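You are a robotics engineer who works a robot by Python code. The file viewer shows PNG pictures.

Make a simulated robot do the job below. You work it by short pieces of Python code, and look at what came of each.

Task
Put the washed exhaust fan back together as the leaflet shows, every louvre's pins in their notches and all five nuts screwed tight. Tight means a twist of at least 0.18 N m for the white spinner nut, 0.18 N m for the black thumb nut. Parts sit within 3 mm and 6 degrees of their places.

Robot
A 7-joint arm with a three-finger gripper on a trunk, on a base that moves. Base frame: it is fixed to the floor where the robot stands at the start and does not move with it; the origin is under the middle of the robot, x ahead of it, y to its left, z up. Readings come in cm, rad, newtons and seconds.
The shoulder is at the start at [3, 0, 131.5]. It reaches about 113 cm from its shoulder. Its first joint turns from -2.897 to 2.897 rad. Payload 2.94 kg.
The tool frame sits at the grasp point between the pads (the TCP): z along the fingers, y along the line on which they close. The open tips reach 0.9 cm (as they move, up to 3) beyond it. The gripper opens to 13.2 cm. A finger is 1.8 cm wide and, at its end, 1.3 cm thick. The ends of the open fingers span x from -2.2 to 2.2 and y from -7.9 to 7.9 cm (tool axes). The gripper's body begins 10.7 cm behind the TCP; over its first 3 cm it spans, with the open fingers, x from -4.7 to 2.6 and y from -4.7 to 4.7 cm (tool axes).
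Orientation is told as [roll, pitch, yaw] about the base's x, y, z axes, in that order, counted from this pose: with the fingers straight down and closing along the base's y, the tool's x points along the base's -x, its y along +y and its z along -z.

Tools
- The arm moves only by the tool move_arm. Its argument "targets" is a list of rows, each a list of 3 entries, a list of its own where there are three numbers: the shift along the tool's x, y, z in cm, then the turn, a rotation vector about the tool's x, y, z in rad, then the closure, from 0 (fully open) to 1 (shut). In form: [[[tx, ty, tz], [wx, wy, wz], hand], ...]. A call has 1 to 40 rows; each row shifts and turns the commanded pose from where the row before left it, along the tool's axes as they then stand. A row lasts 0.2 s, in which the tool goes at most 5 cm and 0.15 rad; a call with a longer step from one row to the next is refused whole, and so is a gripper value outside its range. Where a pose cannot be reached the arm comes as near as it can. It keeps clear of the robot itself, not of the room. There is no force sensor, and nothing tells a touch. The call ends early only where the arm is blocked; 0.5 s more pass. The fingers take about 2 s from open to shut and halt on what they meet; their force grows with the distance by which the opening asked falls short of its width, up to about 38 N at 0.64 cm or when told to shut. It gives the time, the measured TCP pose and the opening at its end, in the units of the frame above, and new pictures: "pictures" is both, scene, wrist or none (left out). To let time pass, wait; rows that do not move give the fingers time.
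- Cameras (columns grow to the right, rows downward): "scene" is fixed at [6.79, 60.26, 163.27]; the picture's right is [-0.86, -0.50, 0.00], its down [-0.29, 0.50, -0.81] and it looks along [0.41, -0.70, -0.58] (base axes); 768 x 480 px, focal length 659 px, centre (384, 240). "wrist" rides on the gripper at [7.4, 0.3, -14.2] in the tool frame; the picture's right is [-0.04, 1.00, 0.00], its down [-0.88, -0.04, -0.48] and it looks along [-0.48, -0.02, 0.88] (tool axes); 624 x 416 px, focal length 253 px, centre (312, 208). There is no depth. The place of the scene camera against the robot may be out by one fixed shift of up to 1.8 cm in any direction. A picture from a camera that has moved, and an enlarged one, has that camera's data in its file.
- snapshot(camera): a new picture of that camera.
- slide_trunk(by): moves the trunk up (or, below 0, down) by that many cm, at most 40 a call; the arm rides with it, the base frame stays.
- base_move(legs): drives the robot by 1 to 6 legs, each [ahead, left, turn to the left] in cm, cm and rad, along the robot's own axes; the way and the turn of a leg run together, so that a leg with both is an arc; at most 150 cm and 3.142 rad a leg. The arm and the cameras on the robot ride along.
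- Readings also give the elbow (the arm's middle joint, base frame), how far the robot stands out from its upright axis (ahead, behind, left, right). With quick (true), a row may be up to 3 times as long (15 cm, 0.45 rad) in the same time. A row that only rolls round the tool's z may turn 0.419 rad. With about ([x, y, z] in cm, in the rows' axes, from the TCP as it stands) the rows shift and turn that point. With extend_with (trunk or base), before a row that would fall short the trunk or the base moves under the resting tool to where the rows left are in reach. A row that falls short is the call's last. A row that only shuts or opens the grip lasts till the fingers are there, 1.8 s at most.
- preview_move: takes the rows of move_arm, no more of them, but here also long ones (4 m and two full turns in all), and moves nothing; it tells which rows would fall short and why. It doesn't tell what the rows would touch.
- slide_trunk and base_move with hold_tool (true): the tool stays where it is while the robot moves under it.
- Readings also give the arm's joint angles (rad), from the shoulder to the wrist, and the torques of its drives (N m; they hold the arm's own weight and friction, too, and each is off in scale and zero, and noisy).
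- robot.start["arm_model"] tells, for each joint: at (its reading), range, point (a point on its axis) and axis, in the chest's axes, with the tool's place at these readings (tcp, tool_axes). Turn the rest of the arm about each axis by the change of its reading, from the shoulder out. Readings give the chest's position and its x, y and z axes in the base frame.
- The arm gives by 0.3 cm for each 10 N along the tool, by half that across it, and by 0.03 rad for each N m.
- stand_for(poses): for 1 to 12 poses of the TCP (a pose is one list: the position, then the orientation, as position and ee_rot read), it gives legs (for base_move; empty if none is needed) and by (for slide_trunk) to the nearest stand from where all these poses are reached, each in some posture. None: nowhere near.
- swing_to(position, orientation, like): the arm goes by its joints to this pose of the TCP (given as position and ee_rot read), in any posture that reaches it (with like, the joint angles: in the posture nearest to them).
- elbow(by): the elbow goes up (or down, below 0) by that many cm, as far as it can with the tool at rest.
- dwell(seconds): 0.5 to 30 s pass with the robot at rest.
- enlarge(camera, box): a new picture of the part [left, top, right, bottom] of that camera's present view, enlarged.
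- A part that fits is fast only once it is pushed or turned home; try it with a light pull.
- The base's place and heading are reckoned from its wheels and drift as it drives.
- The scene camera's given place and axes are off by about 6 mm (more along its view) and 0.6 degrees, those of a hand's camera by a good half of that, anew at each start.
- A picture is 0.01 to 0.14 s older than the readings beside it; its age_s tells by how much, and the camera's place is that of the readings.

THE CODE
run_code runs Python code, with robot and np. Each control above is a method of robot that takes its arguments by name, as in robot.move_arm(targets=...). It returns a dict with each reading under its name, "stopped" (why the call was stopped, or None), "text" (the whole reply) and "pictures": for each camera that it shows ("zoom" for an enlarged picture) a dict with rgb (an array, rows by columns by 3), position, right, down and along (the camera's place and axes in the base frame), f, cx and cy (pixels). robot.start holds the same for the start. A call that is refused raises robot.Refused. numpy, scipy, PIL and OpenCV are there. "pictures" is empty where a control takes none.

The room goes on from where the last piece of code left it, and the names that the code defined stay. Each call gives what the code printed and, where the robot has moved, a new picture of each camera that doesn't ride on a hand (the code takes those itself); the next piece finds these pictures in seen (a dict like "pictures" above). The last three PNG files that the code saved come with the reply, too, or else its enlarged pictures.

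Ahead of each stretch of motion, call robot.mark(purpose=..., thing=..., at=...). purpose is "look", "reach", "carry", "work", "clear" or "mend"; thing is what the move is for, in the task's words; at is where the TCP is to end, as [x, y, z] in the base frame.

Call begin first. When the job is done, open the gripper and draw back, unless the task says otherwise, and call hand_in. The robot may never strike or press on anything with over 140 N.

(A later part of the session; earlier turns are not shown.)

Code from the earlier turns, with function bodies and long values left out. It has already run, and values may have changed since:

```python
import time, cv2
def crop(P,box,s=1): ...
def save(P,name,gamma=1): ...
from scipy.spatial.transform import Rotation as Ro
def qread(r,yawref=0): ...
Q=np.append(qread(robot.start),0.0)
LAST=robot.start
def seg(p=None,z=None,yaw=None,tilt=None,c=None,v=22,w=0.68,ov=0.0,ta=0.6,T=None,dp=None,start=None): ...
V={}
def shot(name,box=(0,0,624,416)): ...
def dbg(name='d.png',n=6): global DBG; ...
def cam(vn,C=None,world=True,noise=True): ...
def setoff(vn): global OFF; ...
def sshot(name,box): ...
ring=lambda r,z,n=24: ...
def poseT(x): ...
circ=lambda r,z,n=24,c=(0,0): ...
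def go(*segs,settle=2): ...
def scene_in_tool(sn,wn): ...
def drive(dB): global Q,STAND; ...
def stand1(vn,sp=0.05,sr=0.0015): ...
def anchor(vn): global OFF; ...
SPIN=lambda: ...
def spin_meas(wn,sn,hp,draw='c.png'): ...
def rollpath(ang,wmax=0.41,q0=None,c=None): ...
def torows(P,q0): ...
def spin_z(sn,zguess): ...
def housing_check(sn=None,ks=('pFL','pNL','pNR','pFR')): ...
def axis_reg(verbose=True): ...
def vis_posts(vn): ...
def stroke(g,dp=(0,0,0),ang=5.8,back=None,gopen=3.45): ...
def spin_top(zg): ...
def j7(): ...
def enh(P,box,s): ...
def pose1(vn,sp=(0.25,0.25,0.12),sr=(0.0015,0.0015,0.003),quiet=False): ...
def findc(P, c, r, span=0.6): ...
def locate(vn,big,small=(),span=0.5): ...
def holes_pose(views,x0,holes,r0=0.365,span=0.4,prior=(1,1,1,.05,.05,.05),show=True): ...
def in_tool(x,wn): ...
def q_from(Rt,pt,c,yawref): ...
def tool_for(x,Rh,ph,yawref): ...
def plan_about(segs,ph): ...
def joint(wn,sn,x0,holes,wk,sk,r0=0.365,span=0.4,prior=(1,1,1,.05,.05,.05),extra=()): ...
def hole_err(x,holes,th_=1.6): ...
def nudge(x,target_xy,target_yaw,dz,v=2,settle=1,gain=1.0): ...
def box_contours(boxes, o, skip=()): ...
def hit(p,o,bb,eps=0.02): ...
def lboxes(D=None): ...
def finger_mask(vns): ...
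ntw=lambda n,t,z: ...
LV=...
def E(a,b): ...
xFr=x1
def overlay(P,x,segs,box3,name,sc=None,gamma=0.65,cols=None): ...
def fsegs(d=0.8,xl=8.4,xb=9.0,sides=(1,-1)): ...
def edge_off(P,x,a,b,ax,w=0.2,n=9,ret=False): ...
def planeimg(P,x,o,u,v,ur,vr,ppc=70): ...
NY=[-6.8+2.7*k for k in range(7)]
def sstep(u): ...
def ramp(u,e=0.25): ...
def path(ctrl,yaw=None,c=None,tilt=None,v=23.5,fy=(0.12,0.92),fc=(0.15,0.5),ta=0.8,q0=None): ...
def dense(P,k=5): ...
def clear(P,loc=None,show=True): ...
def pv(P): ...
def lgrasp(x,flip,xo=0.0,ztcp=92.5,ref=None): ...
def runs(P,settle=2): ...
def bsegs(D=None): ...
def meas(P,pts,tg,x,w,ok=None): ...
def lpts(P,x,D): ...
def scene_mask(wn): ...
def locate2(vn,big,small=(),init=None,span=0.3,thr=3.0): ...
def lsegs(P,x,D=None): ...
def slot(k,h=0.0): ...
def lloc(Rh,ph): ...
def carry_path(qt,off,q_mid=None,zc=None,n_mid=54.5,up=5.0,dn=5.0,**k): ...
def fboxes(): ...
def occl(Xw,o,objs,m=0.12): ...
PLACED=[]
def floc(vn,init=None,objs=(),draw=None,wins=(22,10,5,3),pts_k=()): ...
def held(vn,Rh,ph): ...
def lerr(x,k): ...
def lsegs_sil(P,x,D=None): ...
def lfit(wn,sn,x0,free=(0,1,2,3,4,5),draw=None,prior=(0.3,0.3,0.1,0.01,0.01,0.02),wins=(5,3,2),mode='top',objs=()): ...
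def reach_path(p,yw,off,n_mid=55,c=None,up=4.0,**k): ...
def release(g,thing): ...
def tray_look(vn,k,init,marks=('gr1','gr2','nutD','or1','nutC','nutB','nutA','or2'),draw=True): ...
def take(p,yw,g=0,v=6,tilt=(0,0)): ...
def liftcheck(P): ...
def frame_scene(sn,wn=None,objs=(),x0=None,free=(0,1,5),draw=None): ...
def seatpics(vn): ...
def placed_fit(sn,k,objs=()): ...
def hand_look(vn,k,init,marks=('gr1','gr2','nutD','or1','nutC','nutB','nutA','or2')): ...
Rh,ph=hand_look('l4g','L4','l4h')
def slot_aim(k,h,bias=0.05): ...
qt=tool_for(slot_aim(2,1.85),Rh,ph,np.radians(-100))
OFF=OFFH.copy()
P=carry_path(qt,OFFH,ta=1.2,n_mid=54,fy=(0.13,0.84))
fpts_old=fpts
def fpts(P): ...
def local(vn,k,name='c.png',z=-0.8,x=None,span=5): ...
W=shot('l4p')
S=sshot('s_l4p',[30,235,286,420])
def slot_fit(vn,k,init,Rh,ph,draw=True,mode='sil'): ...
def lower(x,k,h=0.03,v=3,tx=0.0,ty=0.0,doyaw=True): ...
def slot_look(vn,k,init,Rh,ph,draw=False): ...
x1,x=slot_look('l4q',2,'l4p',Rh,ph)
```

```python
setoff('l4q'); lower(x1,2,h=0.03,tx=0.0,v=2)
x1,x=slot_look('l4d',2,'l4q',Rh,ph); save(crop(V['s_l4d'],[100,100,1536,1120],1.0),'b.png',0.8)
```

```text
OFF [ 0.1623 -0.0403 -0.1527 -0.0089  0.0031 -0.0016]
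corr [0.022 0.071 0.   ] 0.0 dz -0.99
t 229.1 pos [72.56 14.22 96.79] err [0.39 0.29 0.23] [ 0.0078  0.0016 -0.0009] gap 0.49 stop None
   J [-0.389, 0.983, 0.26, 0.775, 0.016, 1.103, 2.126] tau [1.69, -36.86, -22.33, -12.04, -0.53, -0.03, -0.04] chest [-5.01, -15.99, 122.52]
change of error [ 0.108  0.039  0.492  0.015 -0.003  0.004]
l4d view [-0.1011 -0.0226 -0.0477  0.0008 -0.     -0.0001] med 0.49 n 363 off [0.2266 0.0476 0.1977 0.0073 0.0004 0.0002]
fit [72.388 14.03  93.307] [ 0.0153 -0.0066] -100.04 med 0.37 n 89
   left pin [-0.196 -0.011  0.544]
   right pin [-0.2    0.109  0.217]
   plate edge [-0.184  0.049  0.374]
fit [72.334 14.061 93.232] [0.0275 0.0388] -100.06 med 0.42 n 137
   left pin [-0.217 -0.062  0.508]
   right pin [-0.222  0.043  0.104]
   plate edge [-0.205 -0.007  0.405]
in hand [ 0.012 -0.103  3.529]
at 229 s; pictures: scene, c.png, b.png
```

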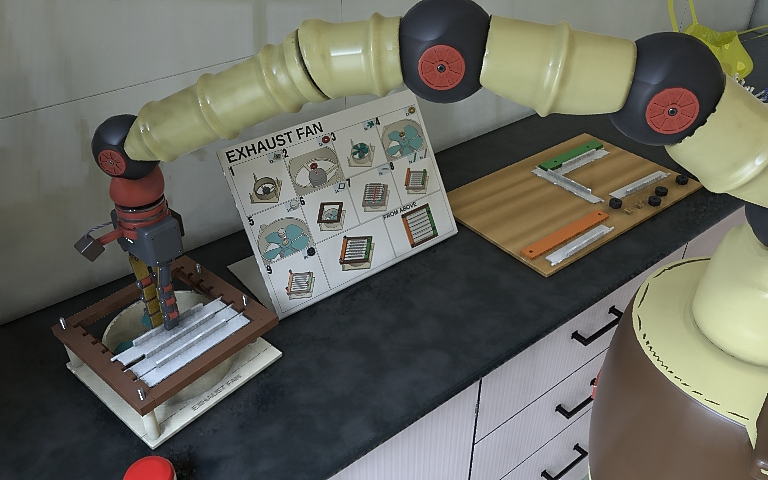

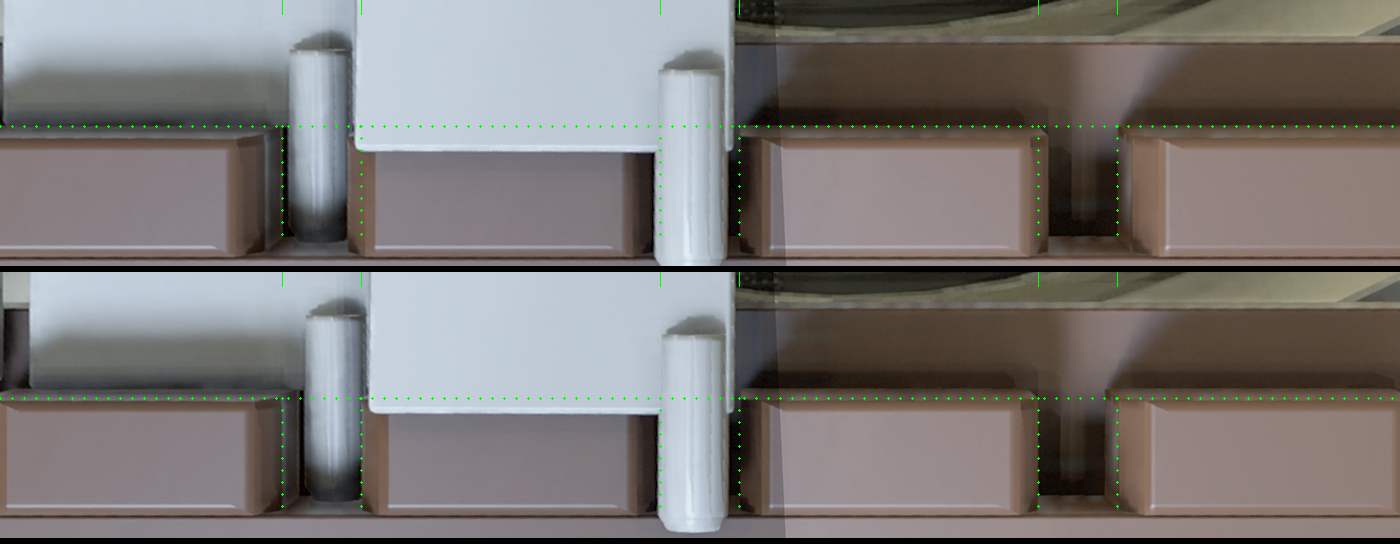

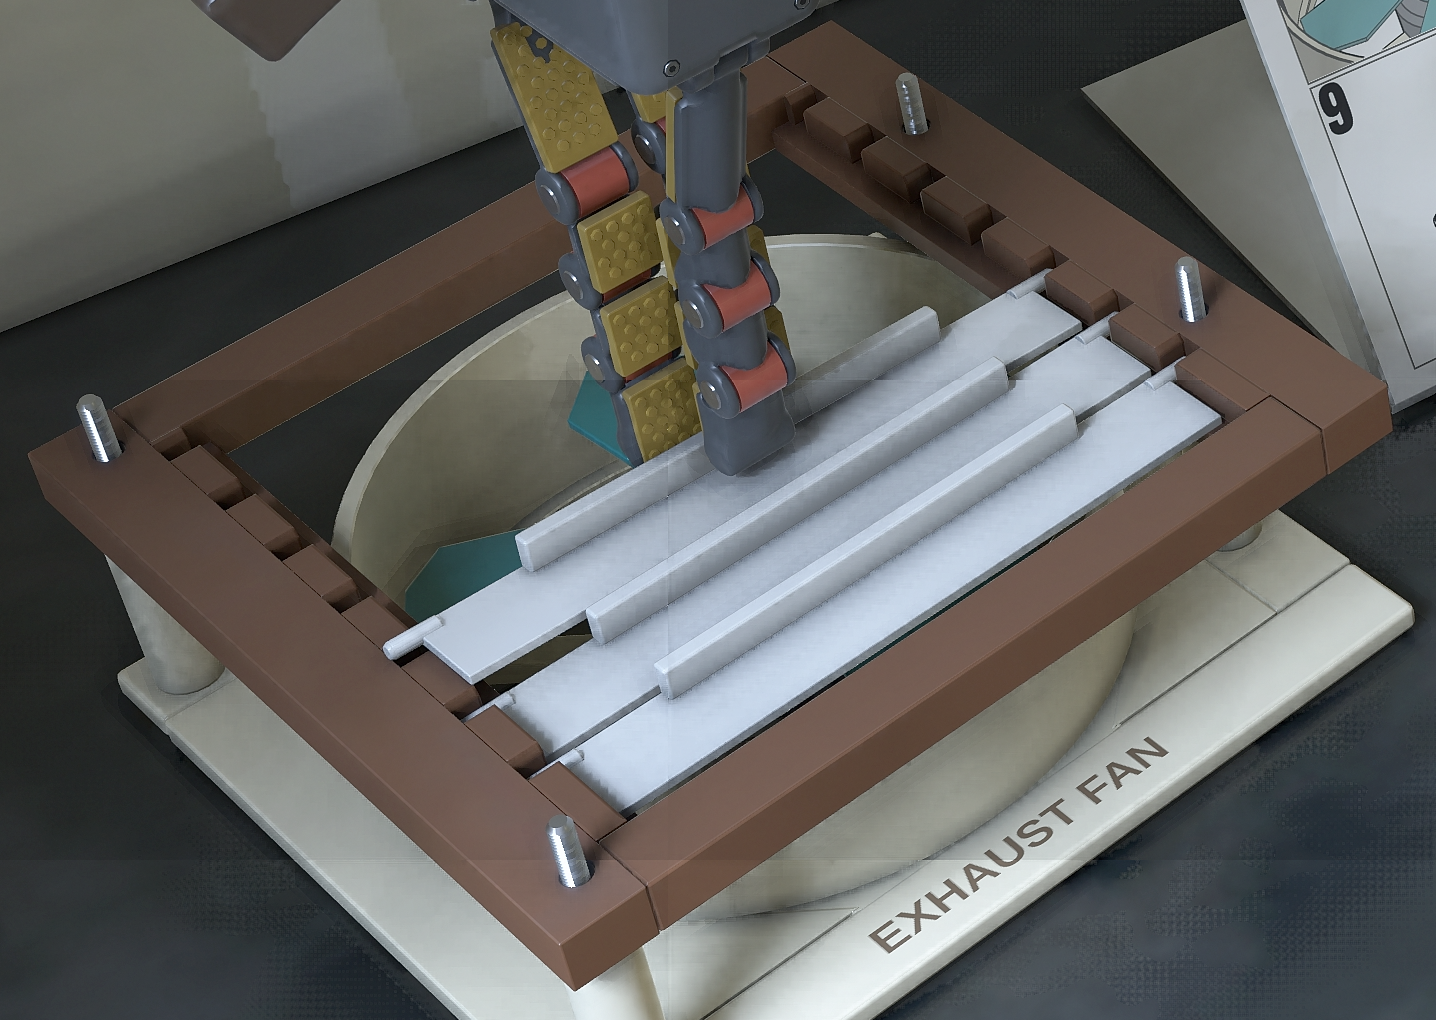

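```python
robot.mark(purpose='mend',thing='louvre',at=[float(v) for v in Q[:3]+OFF[:3]])
ex=poseT(xFr)[0][:,0]
go(seg(dp=0.18*ex+[0,0,0.3],v=1.5),seg(dp=[0,0,-0.3],v=1.5),settle=0)
x1,x=slot_look('l4e',2,'l4q',Rh,ph); save(crop(V['s_l4e'],[100,100,1536,1120],1.0),'b.png',0.8)
```

```text
t 230.1 pos [72.44 14.14 96.53] err [ 0.3   0.39 -0.03] [-0.0137  0.0065 -0.0028] gap 0.49 stop None
   J [-0.393, 0.986, 0.26, 0.775, -0.003, 1.11, 2.14] tau [1.33, -40.57, -25.19, -13.52, -0.01, 0.03, -0.07] chest [-4.89, -16.04, 122.71]
l4e view [ 0.0479  0.1058  0.0698 -0.0002 -0.      0.0016] med 0.49 n 376 off [ 0.2145  0.0534  0.0053 -0.0131  0.003  -0.0006]
fit [72.335 13.793 93.115] [-0.0051 -0.004 ] -100.16 med 0.26 n 89
   left pin [ 0.044 -0.     0.159]
   right pin [0.044 0.08  0.218]
   plate edge [0.053 0.04  0.179]
fit [72.276 13.803 93.05 ] [0.0038 0.0461] -100.21 med 0.28 n 155
   left pin [ 0.045 -0.053  0.093]
   right pin [0.045 0.012 0.154]
   plate edge [ 0.052 -0.018  0.229]
in hand [-0.004 -0.104  3.518]
at 230 s; pictures: scene, c.png, b.png
```

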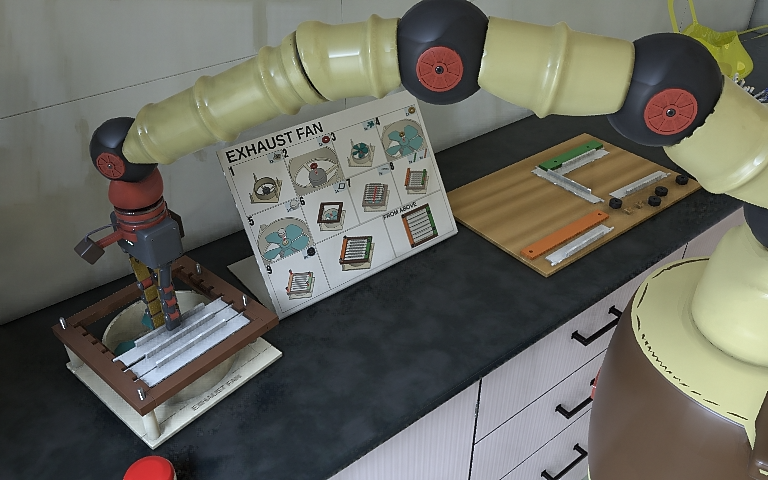

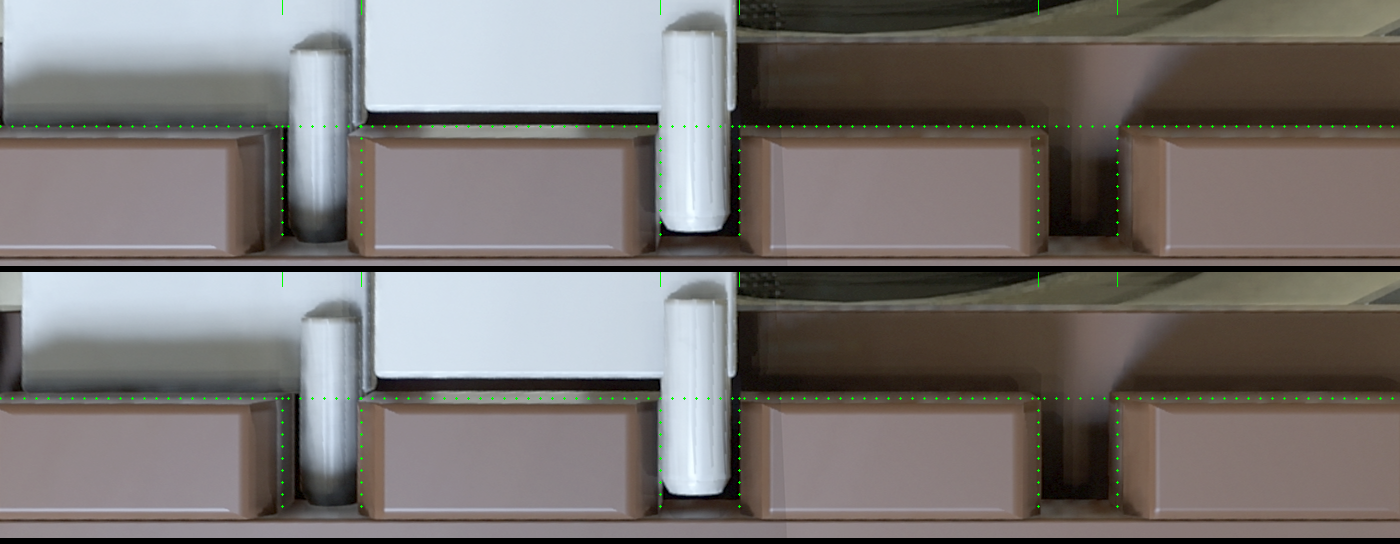

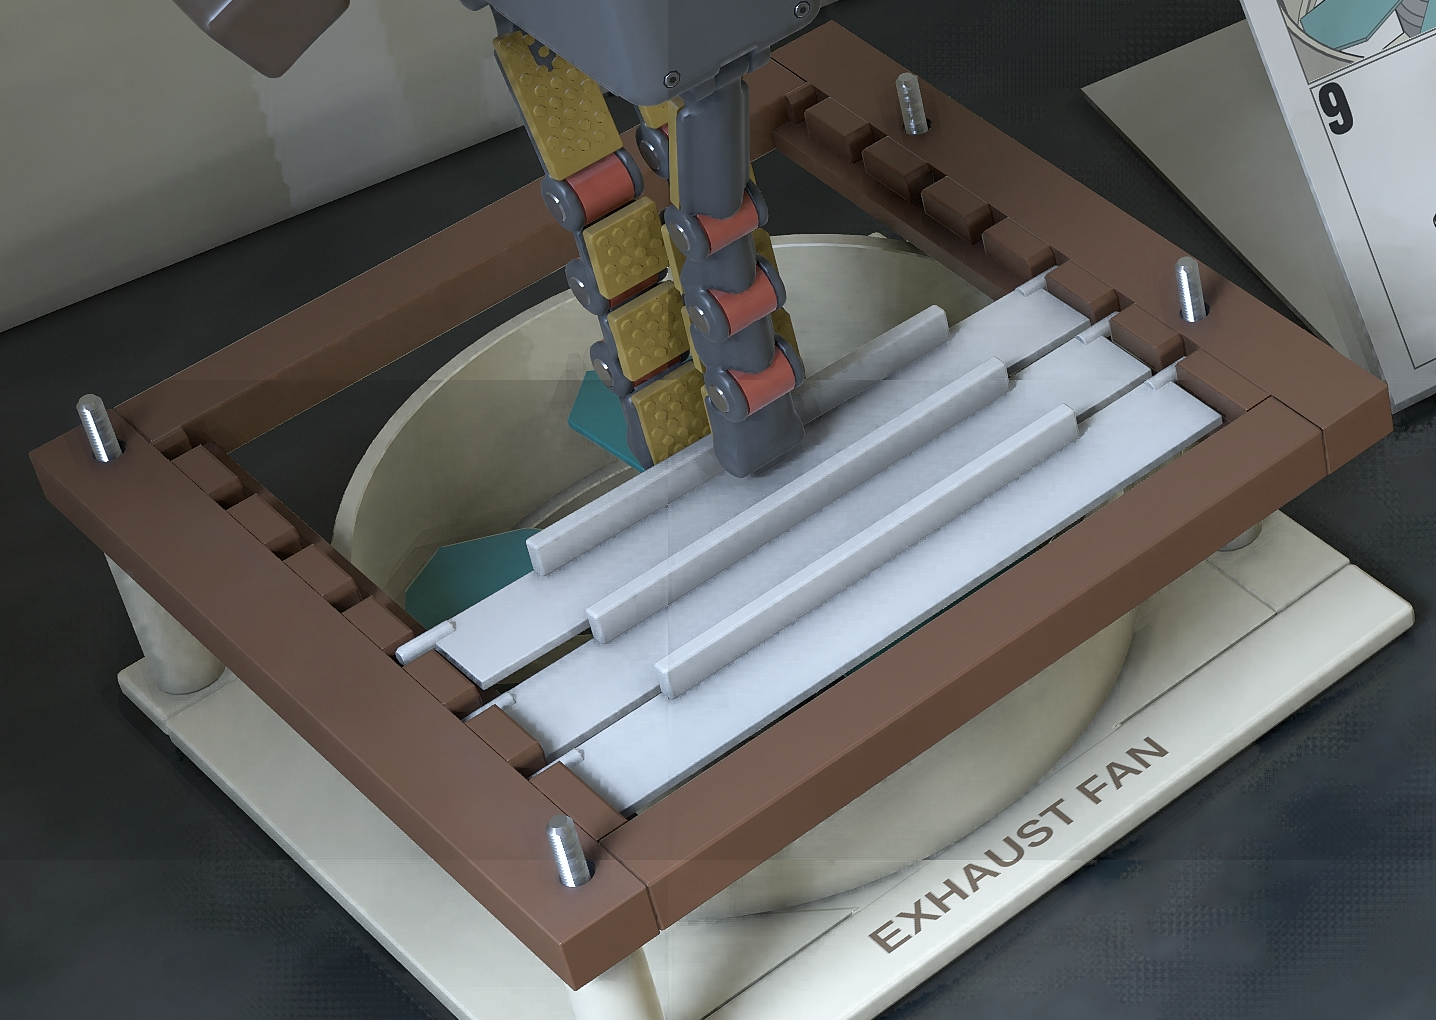

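```python
x0=x1.copy(); x0[2]=93.22; Rf=poseT(xFr)[0]; x0[3:5]=(0.03*Rf[:,1])[:2]
x=lfit('l4e','s_l4e',x0,mode='sil',wins=(7,4,2.5),prior=(0.3,0.3,0.2,0.02,0.02,0.02),objs=[(xFr,fboxes()[:4]+fboxes()[6:])]+PLACED,draw=['a.png','b.png']); lerr(x,2); print(in_tool(x,'l4e'))
```

```text
fit [72.3   13.774 93.188] [0.0327 0.0211] -100.27 med 0.19 n 156
   left pin [ 0.074 -0.009  0.54 ]
   right pin [ 0.065  0.026 -0.017]
   plate edge [0.075 0.009 0.323]
(array([[-0.99951116,  0.00010259, -0.031264  ],
       [-0.00099052,  0.9993887 ,  0.03494639],
       [ 0.03124847,  0.03496027, -0.99890005]]), array([-0.02844707, -0.07449913,  3.38022968]))
at 230 s; pictures: a.png, b.png
```

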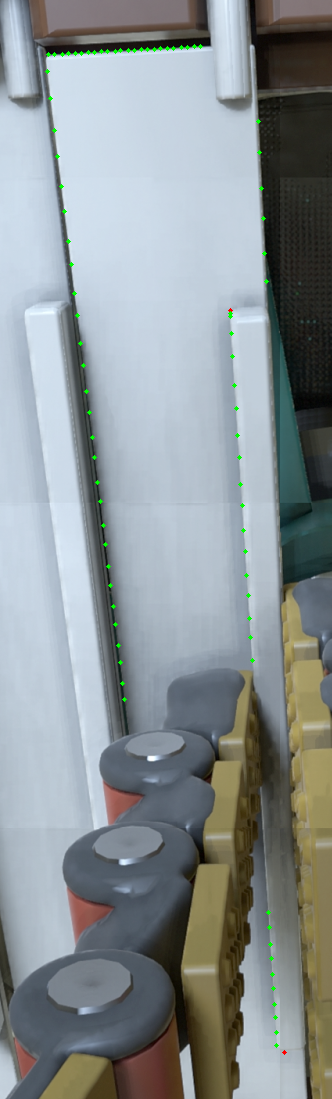

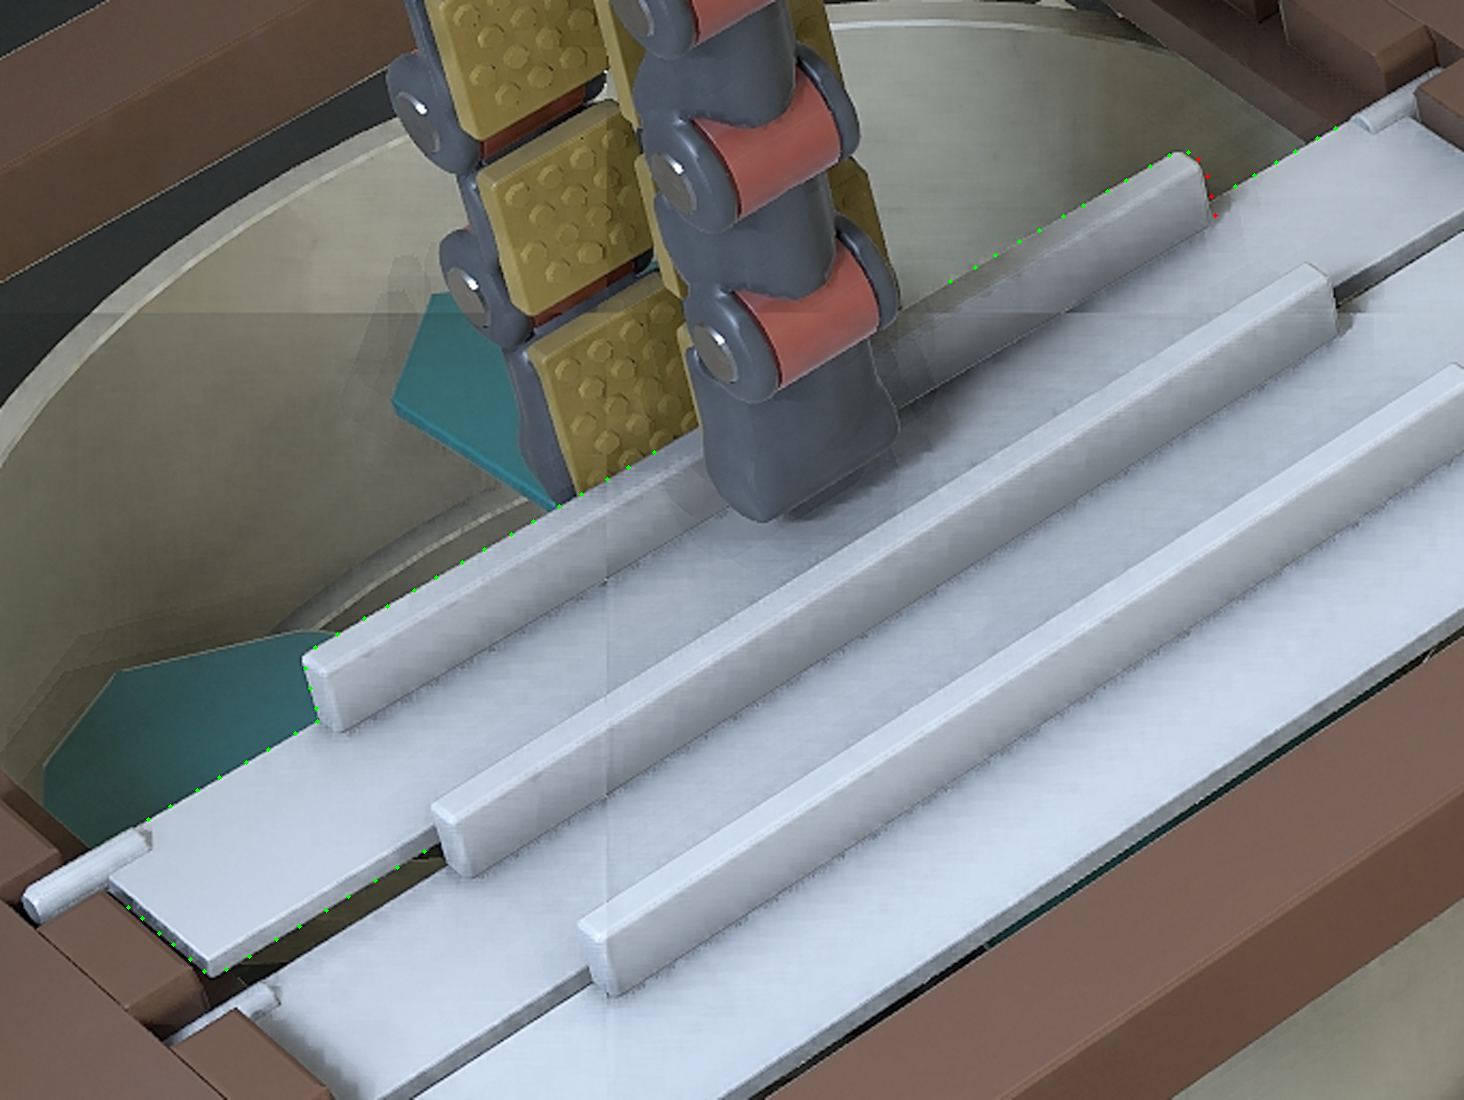

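```python
PLACED.append((slot(2)+np.r_[poseT(xFr)[0]@[0.07,0.0,0],0,0,0],lboxes()))
OFFT=np.array([0.1,0.14,0.28,-0.004,0.005,0.001])
release(1.6,'louvre')
p,yw=lgrasp(LV['L3'],True,0.0,92.0,Q[5]); print(np.degrees(yw))
P=reach_path(p,yw,OFFT,ta=1.0,up=5); clear(P,show=False); liftcheck(P)
robot.mark(purpose='reach',thing='louvre',at=[float(p[0]),float(p[1]),89.2])
runs(P,1)
xl=tray_look('l3h','L3','l4h'); S=sshot('s3',[30,235,286,420]); save(crop(S,[100,100,1536,1120],1.0),'b.png',0.8); dbg()
x=placed_fit('s3',2,PLACED[:2]); frame_scene('s3')
```

```text
t 231.0 pos [72.54 14.24 96.51] err [ 0.4   0.49 -0.05] [-0.0088 -0.0005 -0.0018] gap 1.62 stop None
   J [-0.394, 0.977, 0.267, 0.784, -0.003, 1.096, 2.14] tau [1.1, -42.24, -26.24, -13.9, -0.02, -0.03, -0.2] chest [-4.88, -16.05, 122.71]
-114.08521545852933
29 rows; leaflet 7.15 studs {'sFL': 12.6, 'sNL': 10.8, 'sFR': 8.88, 'sNR': 2.88}
at + 1.5 lateral 0.09 yaw 0.0
at + 3 lateral 0.38 yaw 0.0
t 238.1 pos [ 21.85 -77.41  92.15] err [0.01 0.55 0.43] [-0.0062  0.0027 -0.0088] gap 1.62 stop None
   J [1.183, 0.579, 0.552, 1.272, 0.005, 0.73, 0.805] tau [0.63, -32.54, -23.36, -11.57, 0.03, 0.29, -0.16] chest [-5.39, -16.88, 122.55]
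l3h noise [ 0.0205 -0.1962  0.19    0.0007 -0.0007  0.0006] res {'gr1': 0.4, 'gr2': 0.6, 'nutC': 0.3, 'nutB': 0.2}
off [ 0.0028  0.1535  0.3641 -0.0085  0.0003 -0.0056]
fit [ 21.918 -77.801  85.85 ] [0. 0.] 65.79 med 0.25 n 235
moved [-0.014  0.018  0.     0.     0.    -0.002]
fit [72.263 13.802 92.926] [0. 0.] -100.41 med 0.07 n 66
   left pin [ 0.048 -0.032  0.011]
   right pin [ 0.048 -0.034 -0.011]
   plate edge [ 0.048 -0.033  0.002]
fit [73.705 13.572 93.728] [-0.0014 -0.0006] -100.45 med 0.25 n 382
at 238 s; pictures: scene, a.png, b.png, d.png
```

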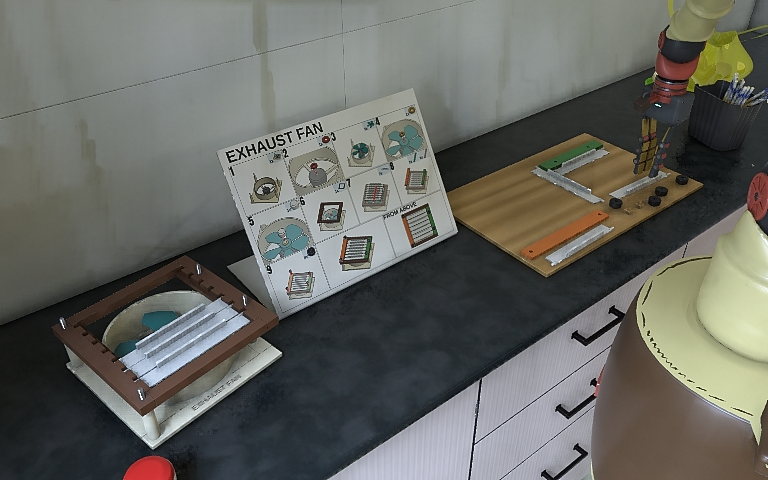

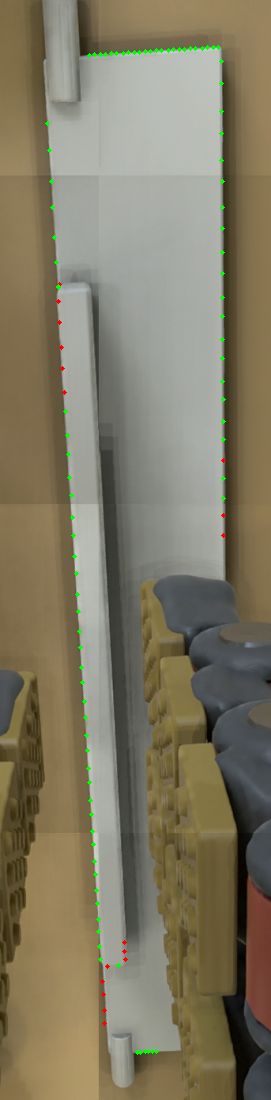

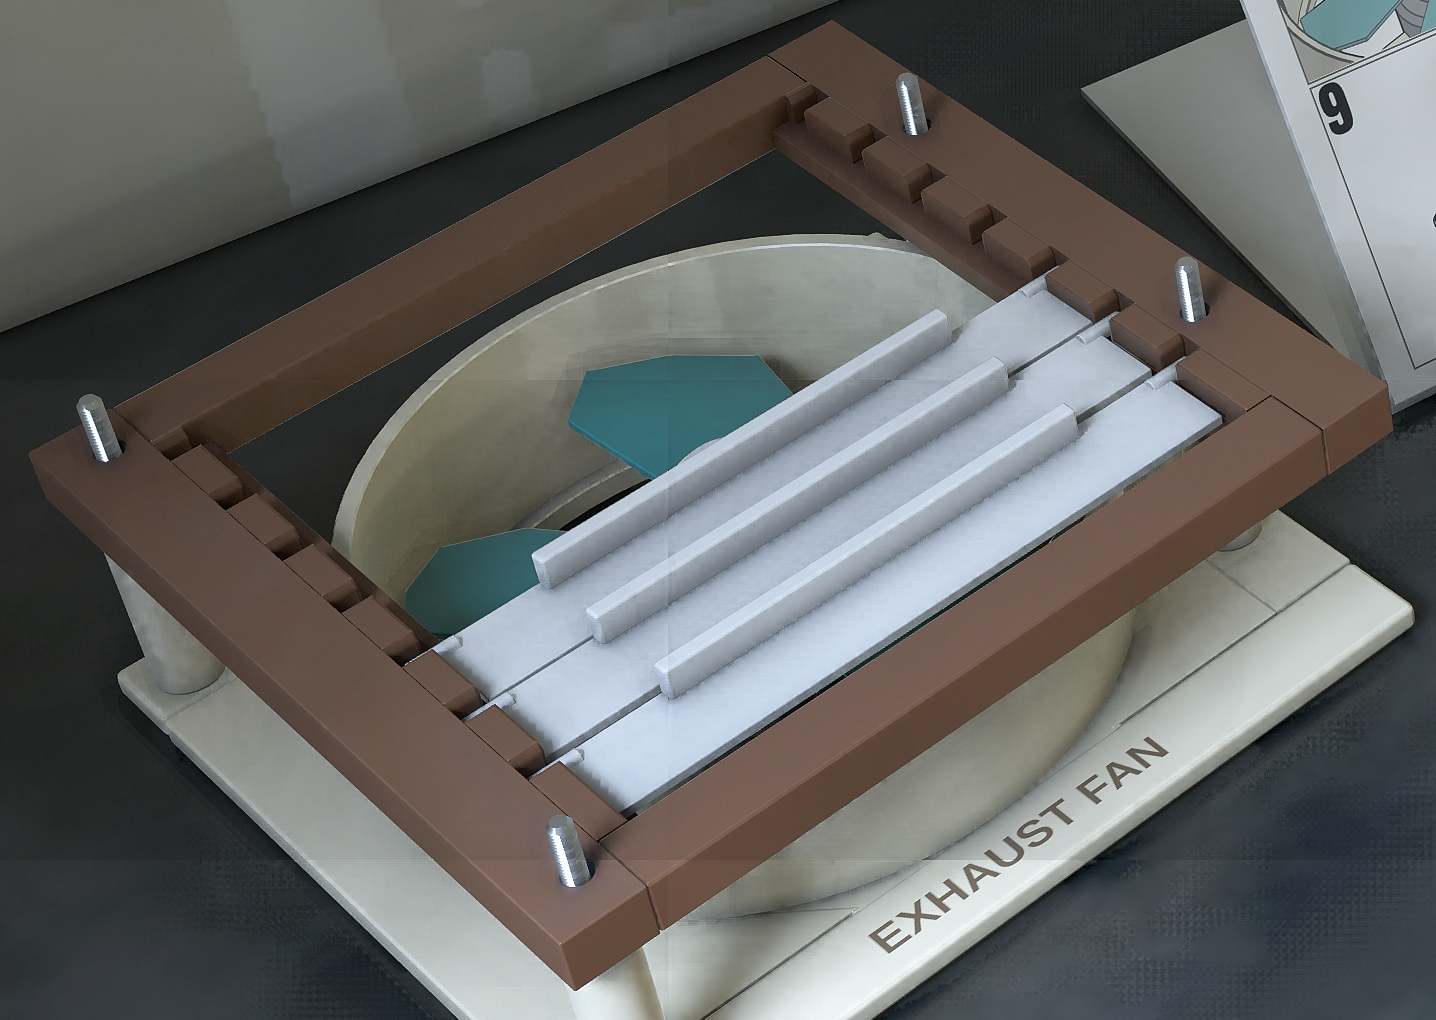

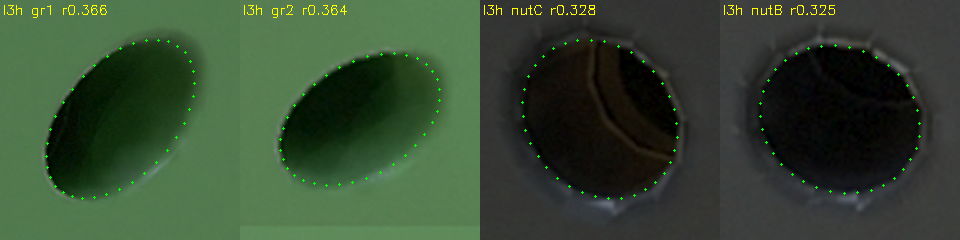

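```python
FREF=np.array([73.706,13.584,np.radians(-100.40)]); xFr0=xFr.copy()
def frame_update(sn,wn=None,objs=()):
    global xFr
    f=frame_scene(sn,wn,objs,x0=xFr0+np.array([0.025,-0.007,0,0,0,0])); xFr=xFr0.copy(); xFr[[0,1,5]]+=f[[0,1,5]]-FREF; print('frame',xFr[:3].round(3),np.degrees(xFr[5]).round(2))
frame_update('s3')
LV['L3']=xl; setoff('l3h')
p,yw=lgrasp(LV['L3'],True,0.0,89.22,Q[5]); take(p,yw)
Rh,ph=hand_look('l3g','L3','l3h')
def slot_pose(k,h,tx=0.0,ty=0.0,tilt=0.0):
    s=slot(k,h); Rf=poseT(xFr)[0]; s[:3]+=Rf@[tx,ty,0]; s[3:5]=(tilt*Rf[:,1])[:2]+xFr[3:5]; return s
OFFH=np.array([0.16,0.08,-0.18,-0.008,0.005,-0.004])
qt=tool_for(slot_pose(3,1.95,-0.03,0.0,0.03),Rh,ph,np.radians(80)); print(qt.round(3)); lerr(slot_pose(3,1.95,-0.03,0,0.03),3); OFF=OFFH.copy()
P=carry_path(qt,OFFH,ta=1.2,n_mid=54,fy=(0.12,0.85)); clear(P,lloc(Rh,ph)); liftcheck(P); pv(P)
```

```text
fit [73.705 13.572 93.728] [-0.0014 -0.0006] -100.45 med 0.24 n 382
frame [73.679 13.579 93.728] -100.45
OFF [ 0.0028  0.1535  0.3641 -0.0085  0.0003 -0.0056]
corr [ 0.08  0.   -2.86] 0.0045
t 240.6 pos [ 21.83 -77.35  89.23] err [-0.09  0.61  0.37] [-0.0053  0.     -0.0043] gap 0.49 stop None
   J [1.182, 0.627, 0.562, 1.25, 0.003, 0.703, 0.799] tau [1.07, -34.42, -23.5, -11.42, 0.11, 0.08, -0.05] chest [-5.39, -16.91, 122.54]
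l3g noise [-0.064  -0.1434 -0.0084 -0.0001  0.0001  0.0004] res {'gr2': 0.0, 'nutC': 0.1, 'nutB': 0.2}
off [-0.0148  0.122   0.4024 -0.0053 -0.0003 -0.0015]
fit [ 21.899 -77.787  85.85 ] [0. 0.] 65.79 med 0.72 n 88
fit [ 21.921 -77.802  85.821] [-0.013  -0.0306] 65.95 med 0.31 n 190
in hand [ 0.03  -0.027  3.408] [[1.0, 0.0041, 0.0032], [0.0041, -1.0, -0.0007], [0.0032, 0.0007, -1.0]] tcp [ 21.91  -77.836  89.258   0.003  -0.001  -1.989]
[74.921 13.321 98.287  0.025 -0.006  1.392  1.   ]
   left pin [-0.023  0.002  2.232]
   right pin [-0.032  0.002  1.668]
   plate edge [-0.028  0.002  1.95 ]
37 rows; leaflet 5.54 studs {'sFL': 8.77, 'sNL': 8.99, 'sFR': 4.43, 'sNR': 3.41}
[[48.4, -64.9, 88.9, -113.9], [48.4, -64.9, 90.3, -113.9], [48.4, -63.2, 94.1, -113.8], [48.5, -56.5, 96.2, -108.1], [48.9, -49.0, 97.3, -92.5], [49.7, -41.4, 98.3, -75.6], [50.9, -33.8, 99.2, -58.7], [52.1, -26.3, 100.0, -41.8], [53.0, -18.7, 100.7, -24.9], [53.5, -11.0, 101.1, -8.0], [53.9, -3.3, 101.4, 8.9], [54.4, 4.3, 101.7, 25.8], [55.1, 12.0, 101.9, 42.6], [56.5, 19.5, 102.2, 59.5], [58.8, 26.9, 102.5, 74.8], [61.9, 33.7, 102.7, 80.0], [64.7, 38.6, 101.6, 80.0], [65.0, 39.2, 98.9, 80.0], [65.0, 39.2, 98.5, 80.0]]
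at + 1.5 lateral 0.04 yaw 0.0
at + 3 lateral 0.23 yaw 0.0
every row is in reach
at 241 s; pictures: scene, a.png, b.png
```

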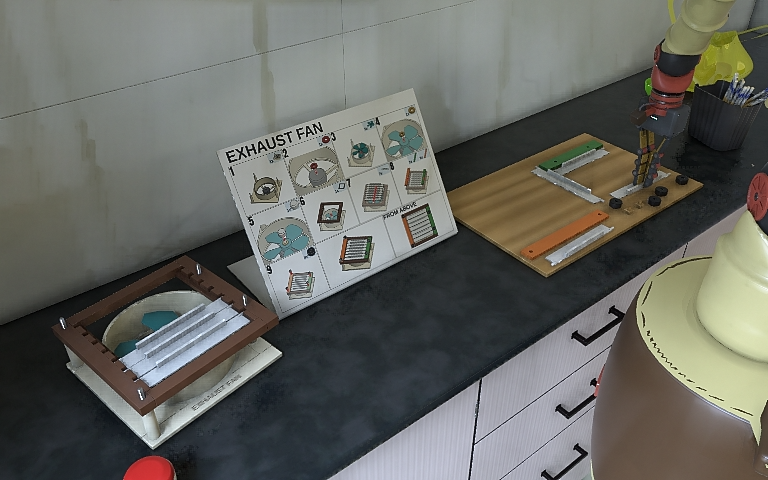

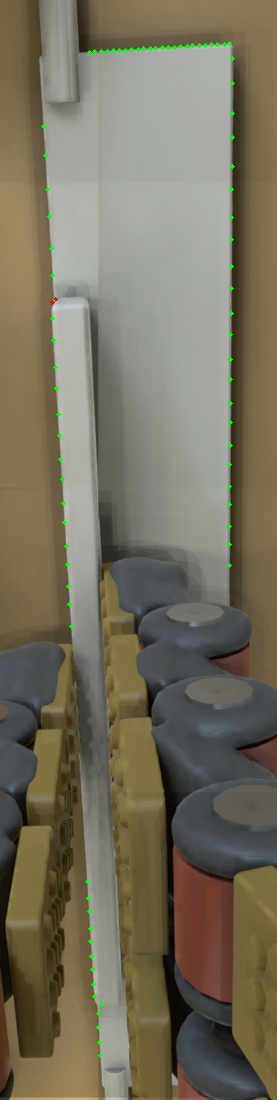

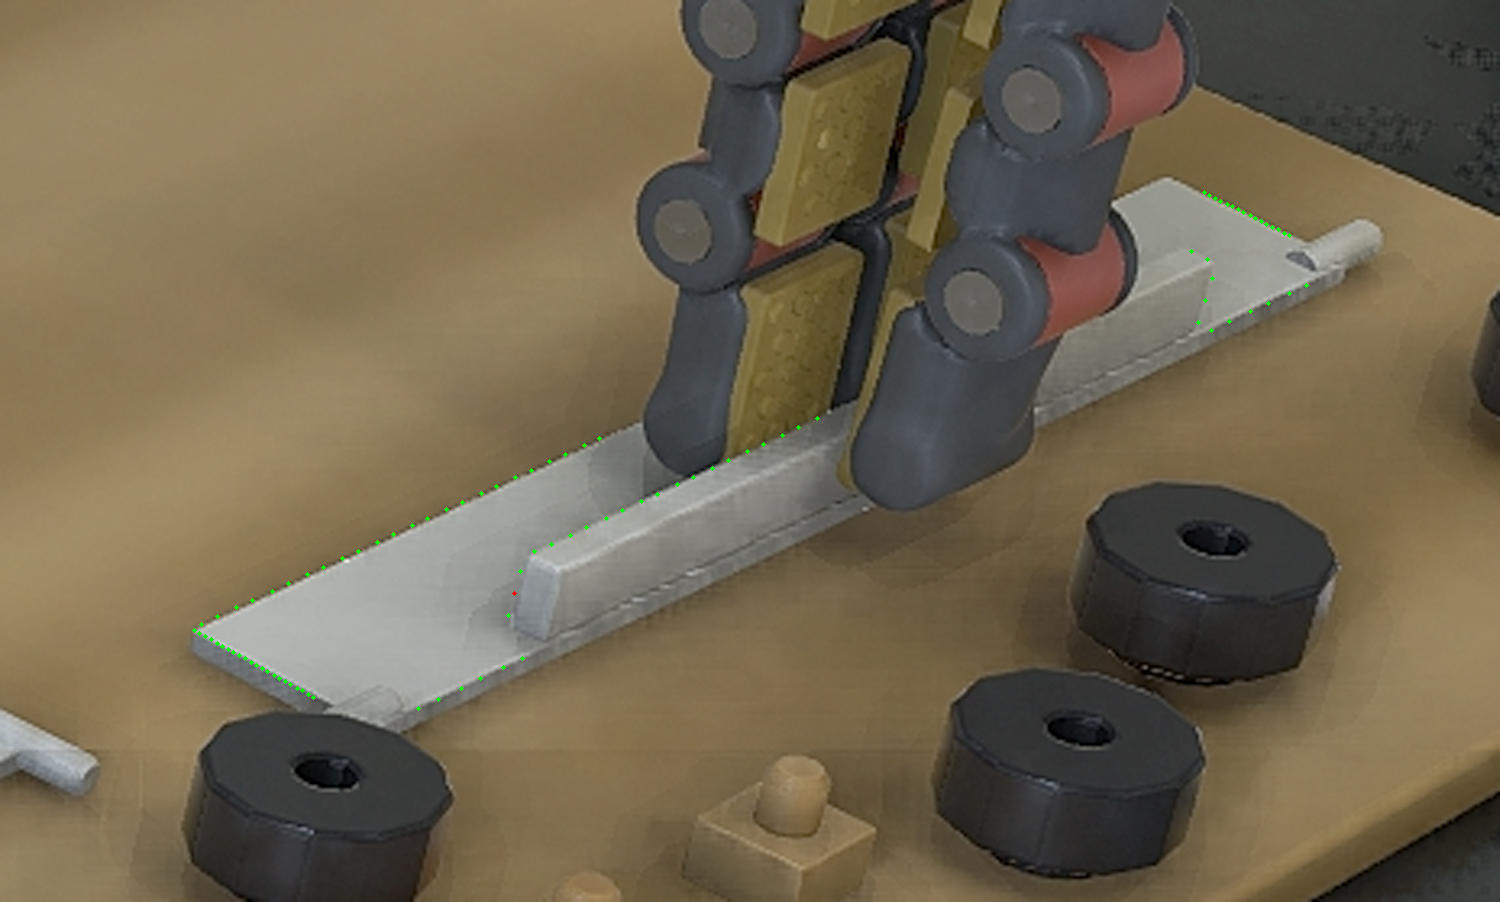

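```python
robot.mark(purpose='carry',thing='louvre',at=[float(qt[0]),float(qt[1]),float(qt[2]-1.9)])
runs(P)
x1,x=slot_look('l3p',3,'l5d',Rh,ph,draw=True)
```

```text
t 249.5 pos [74.89 13.62 98.3 ] err [ 0.13  0.38 -0.17] [-0.0052  0.0012 -0.0035] gap 0.49 stop None
   J [-0.368, 1.038, 0.216, 0.691, 0.024, 1.169, -1.042] tau [1.02, -41.43, -26.82, -14.24, 0.06, 0.2, -0.09] chest [-4.94, -16.01, 122.51]
l3p view [-0.0402  0.0175  0.0128 -0.0013 -0.0004  0.0001] med 0.48 n 357 off [ 0.0259  0.2142 -0.1443 -0.0056  0.0019 -0.0013]
fit [74.83  13.509 94.915] [ 0.0306 -0.0091] -100.24 med 0.43 n 88
   left pin [-0.133 -0.19   2.296]
   right pin [-0.143 -0.12   1.677]
   plate edge [-0.13  -0.155  1.98 ]
fit [74.825 13.513 94.907] [0.0313 0.001 ] -100.19 med 0.28 n 202
   left pin [-0.136 -0.203  2.278]
   right pin [-0.146 -0.119  1.68 ]
   plate edge [-0.131 -0.161  1.995]
in hand [ 0.034 -0.012  3.416]
at 250 s; pictures: scene, a.png, b.png, c.png
```

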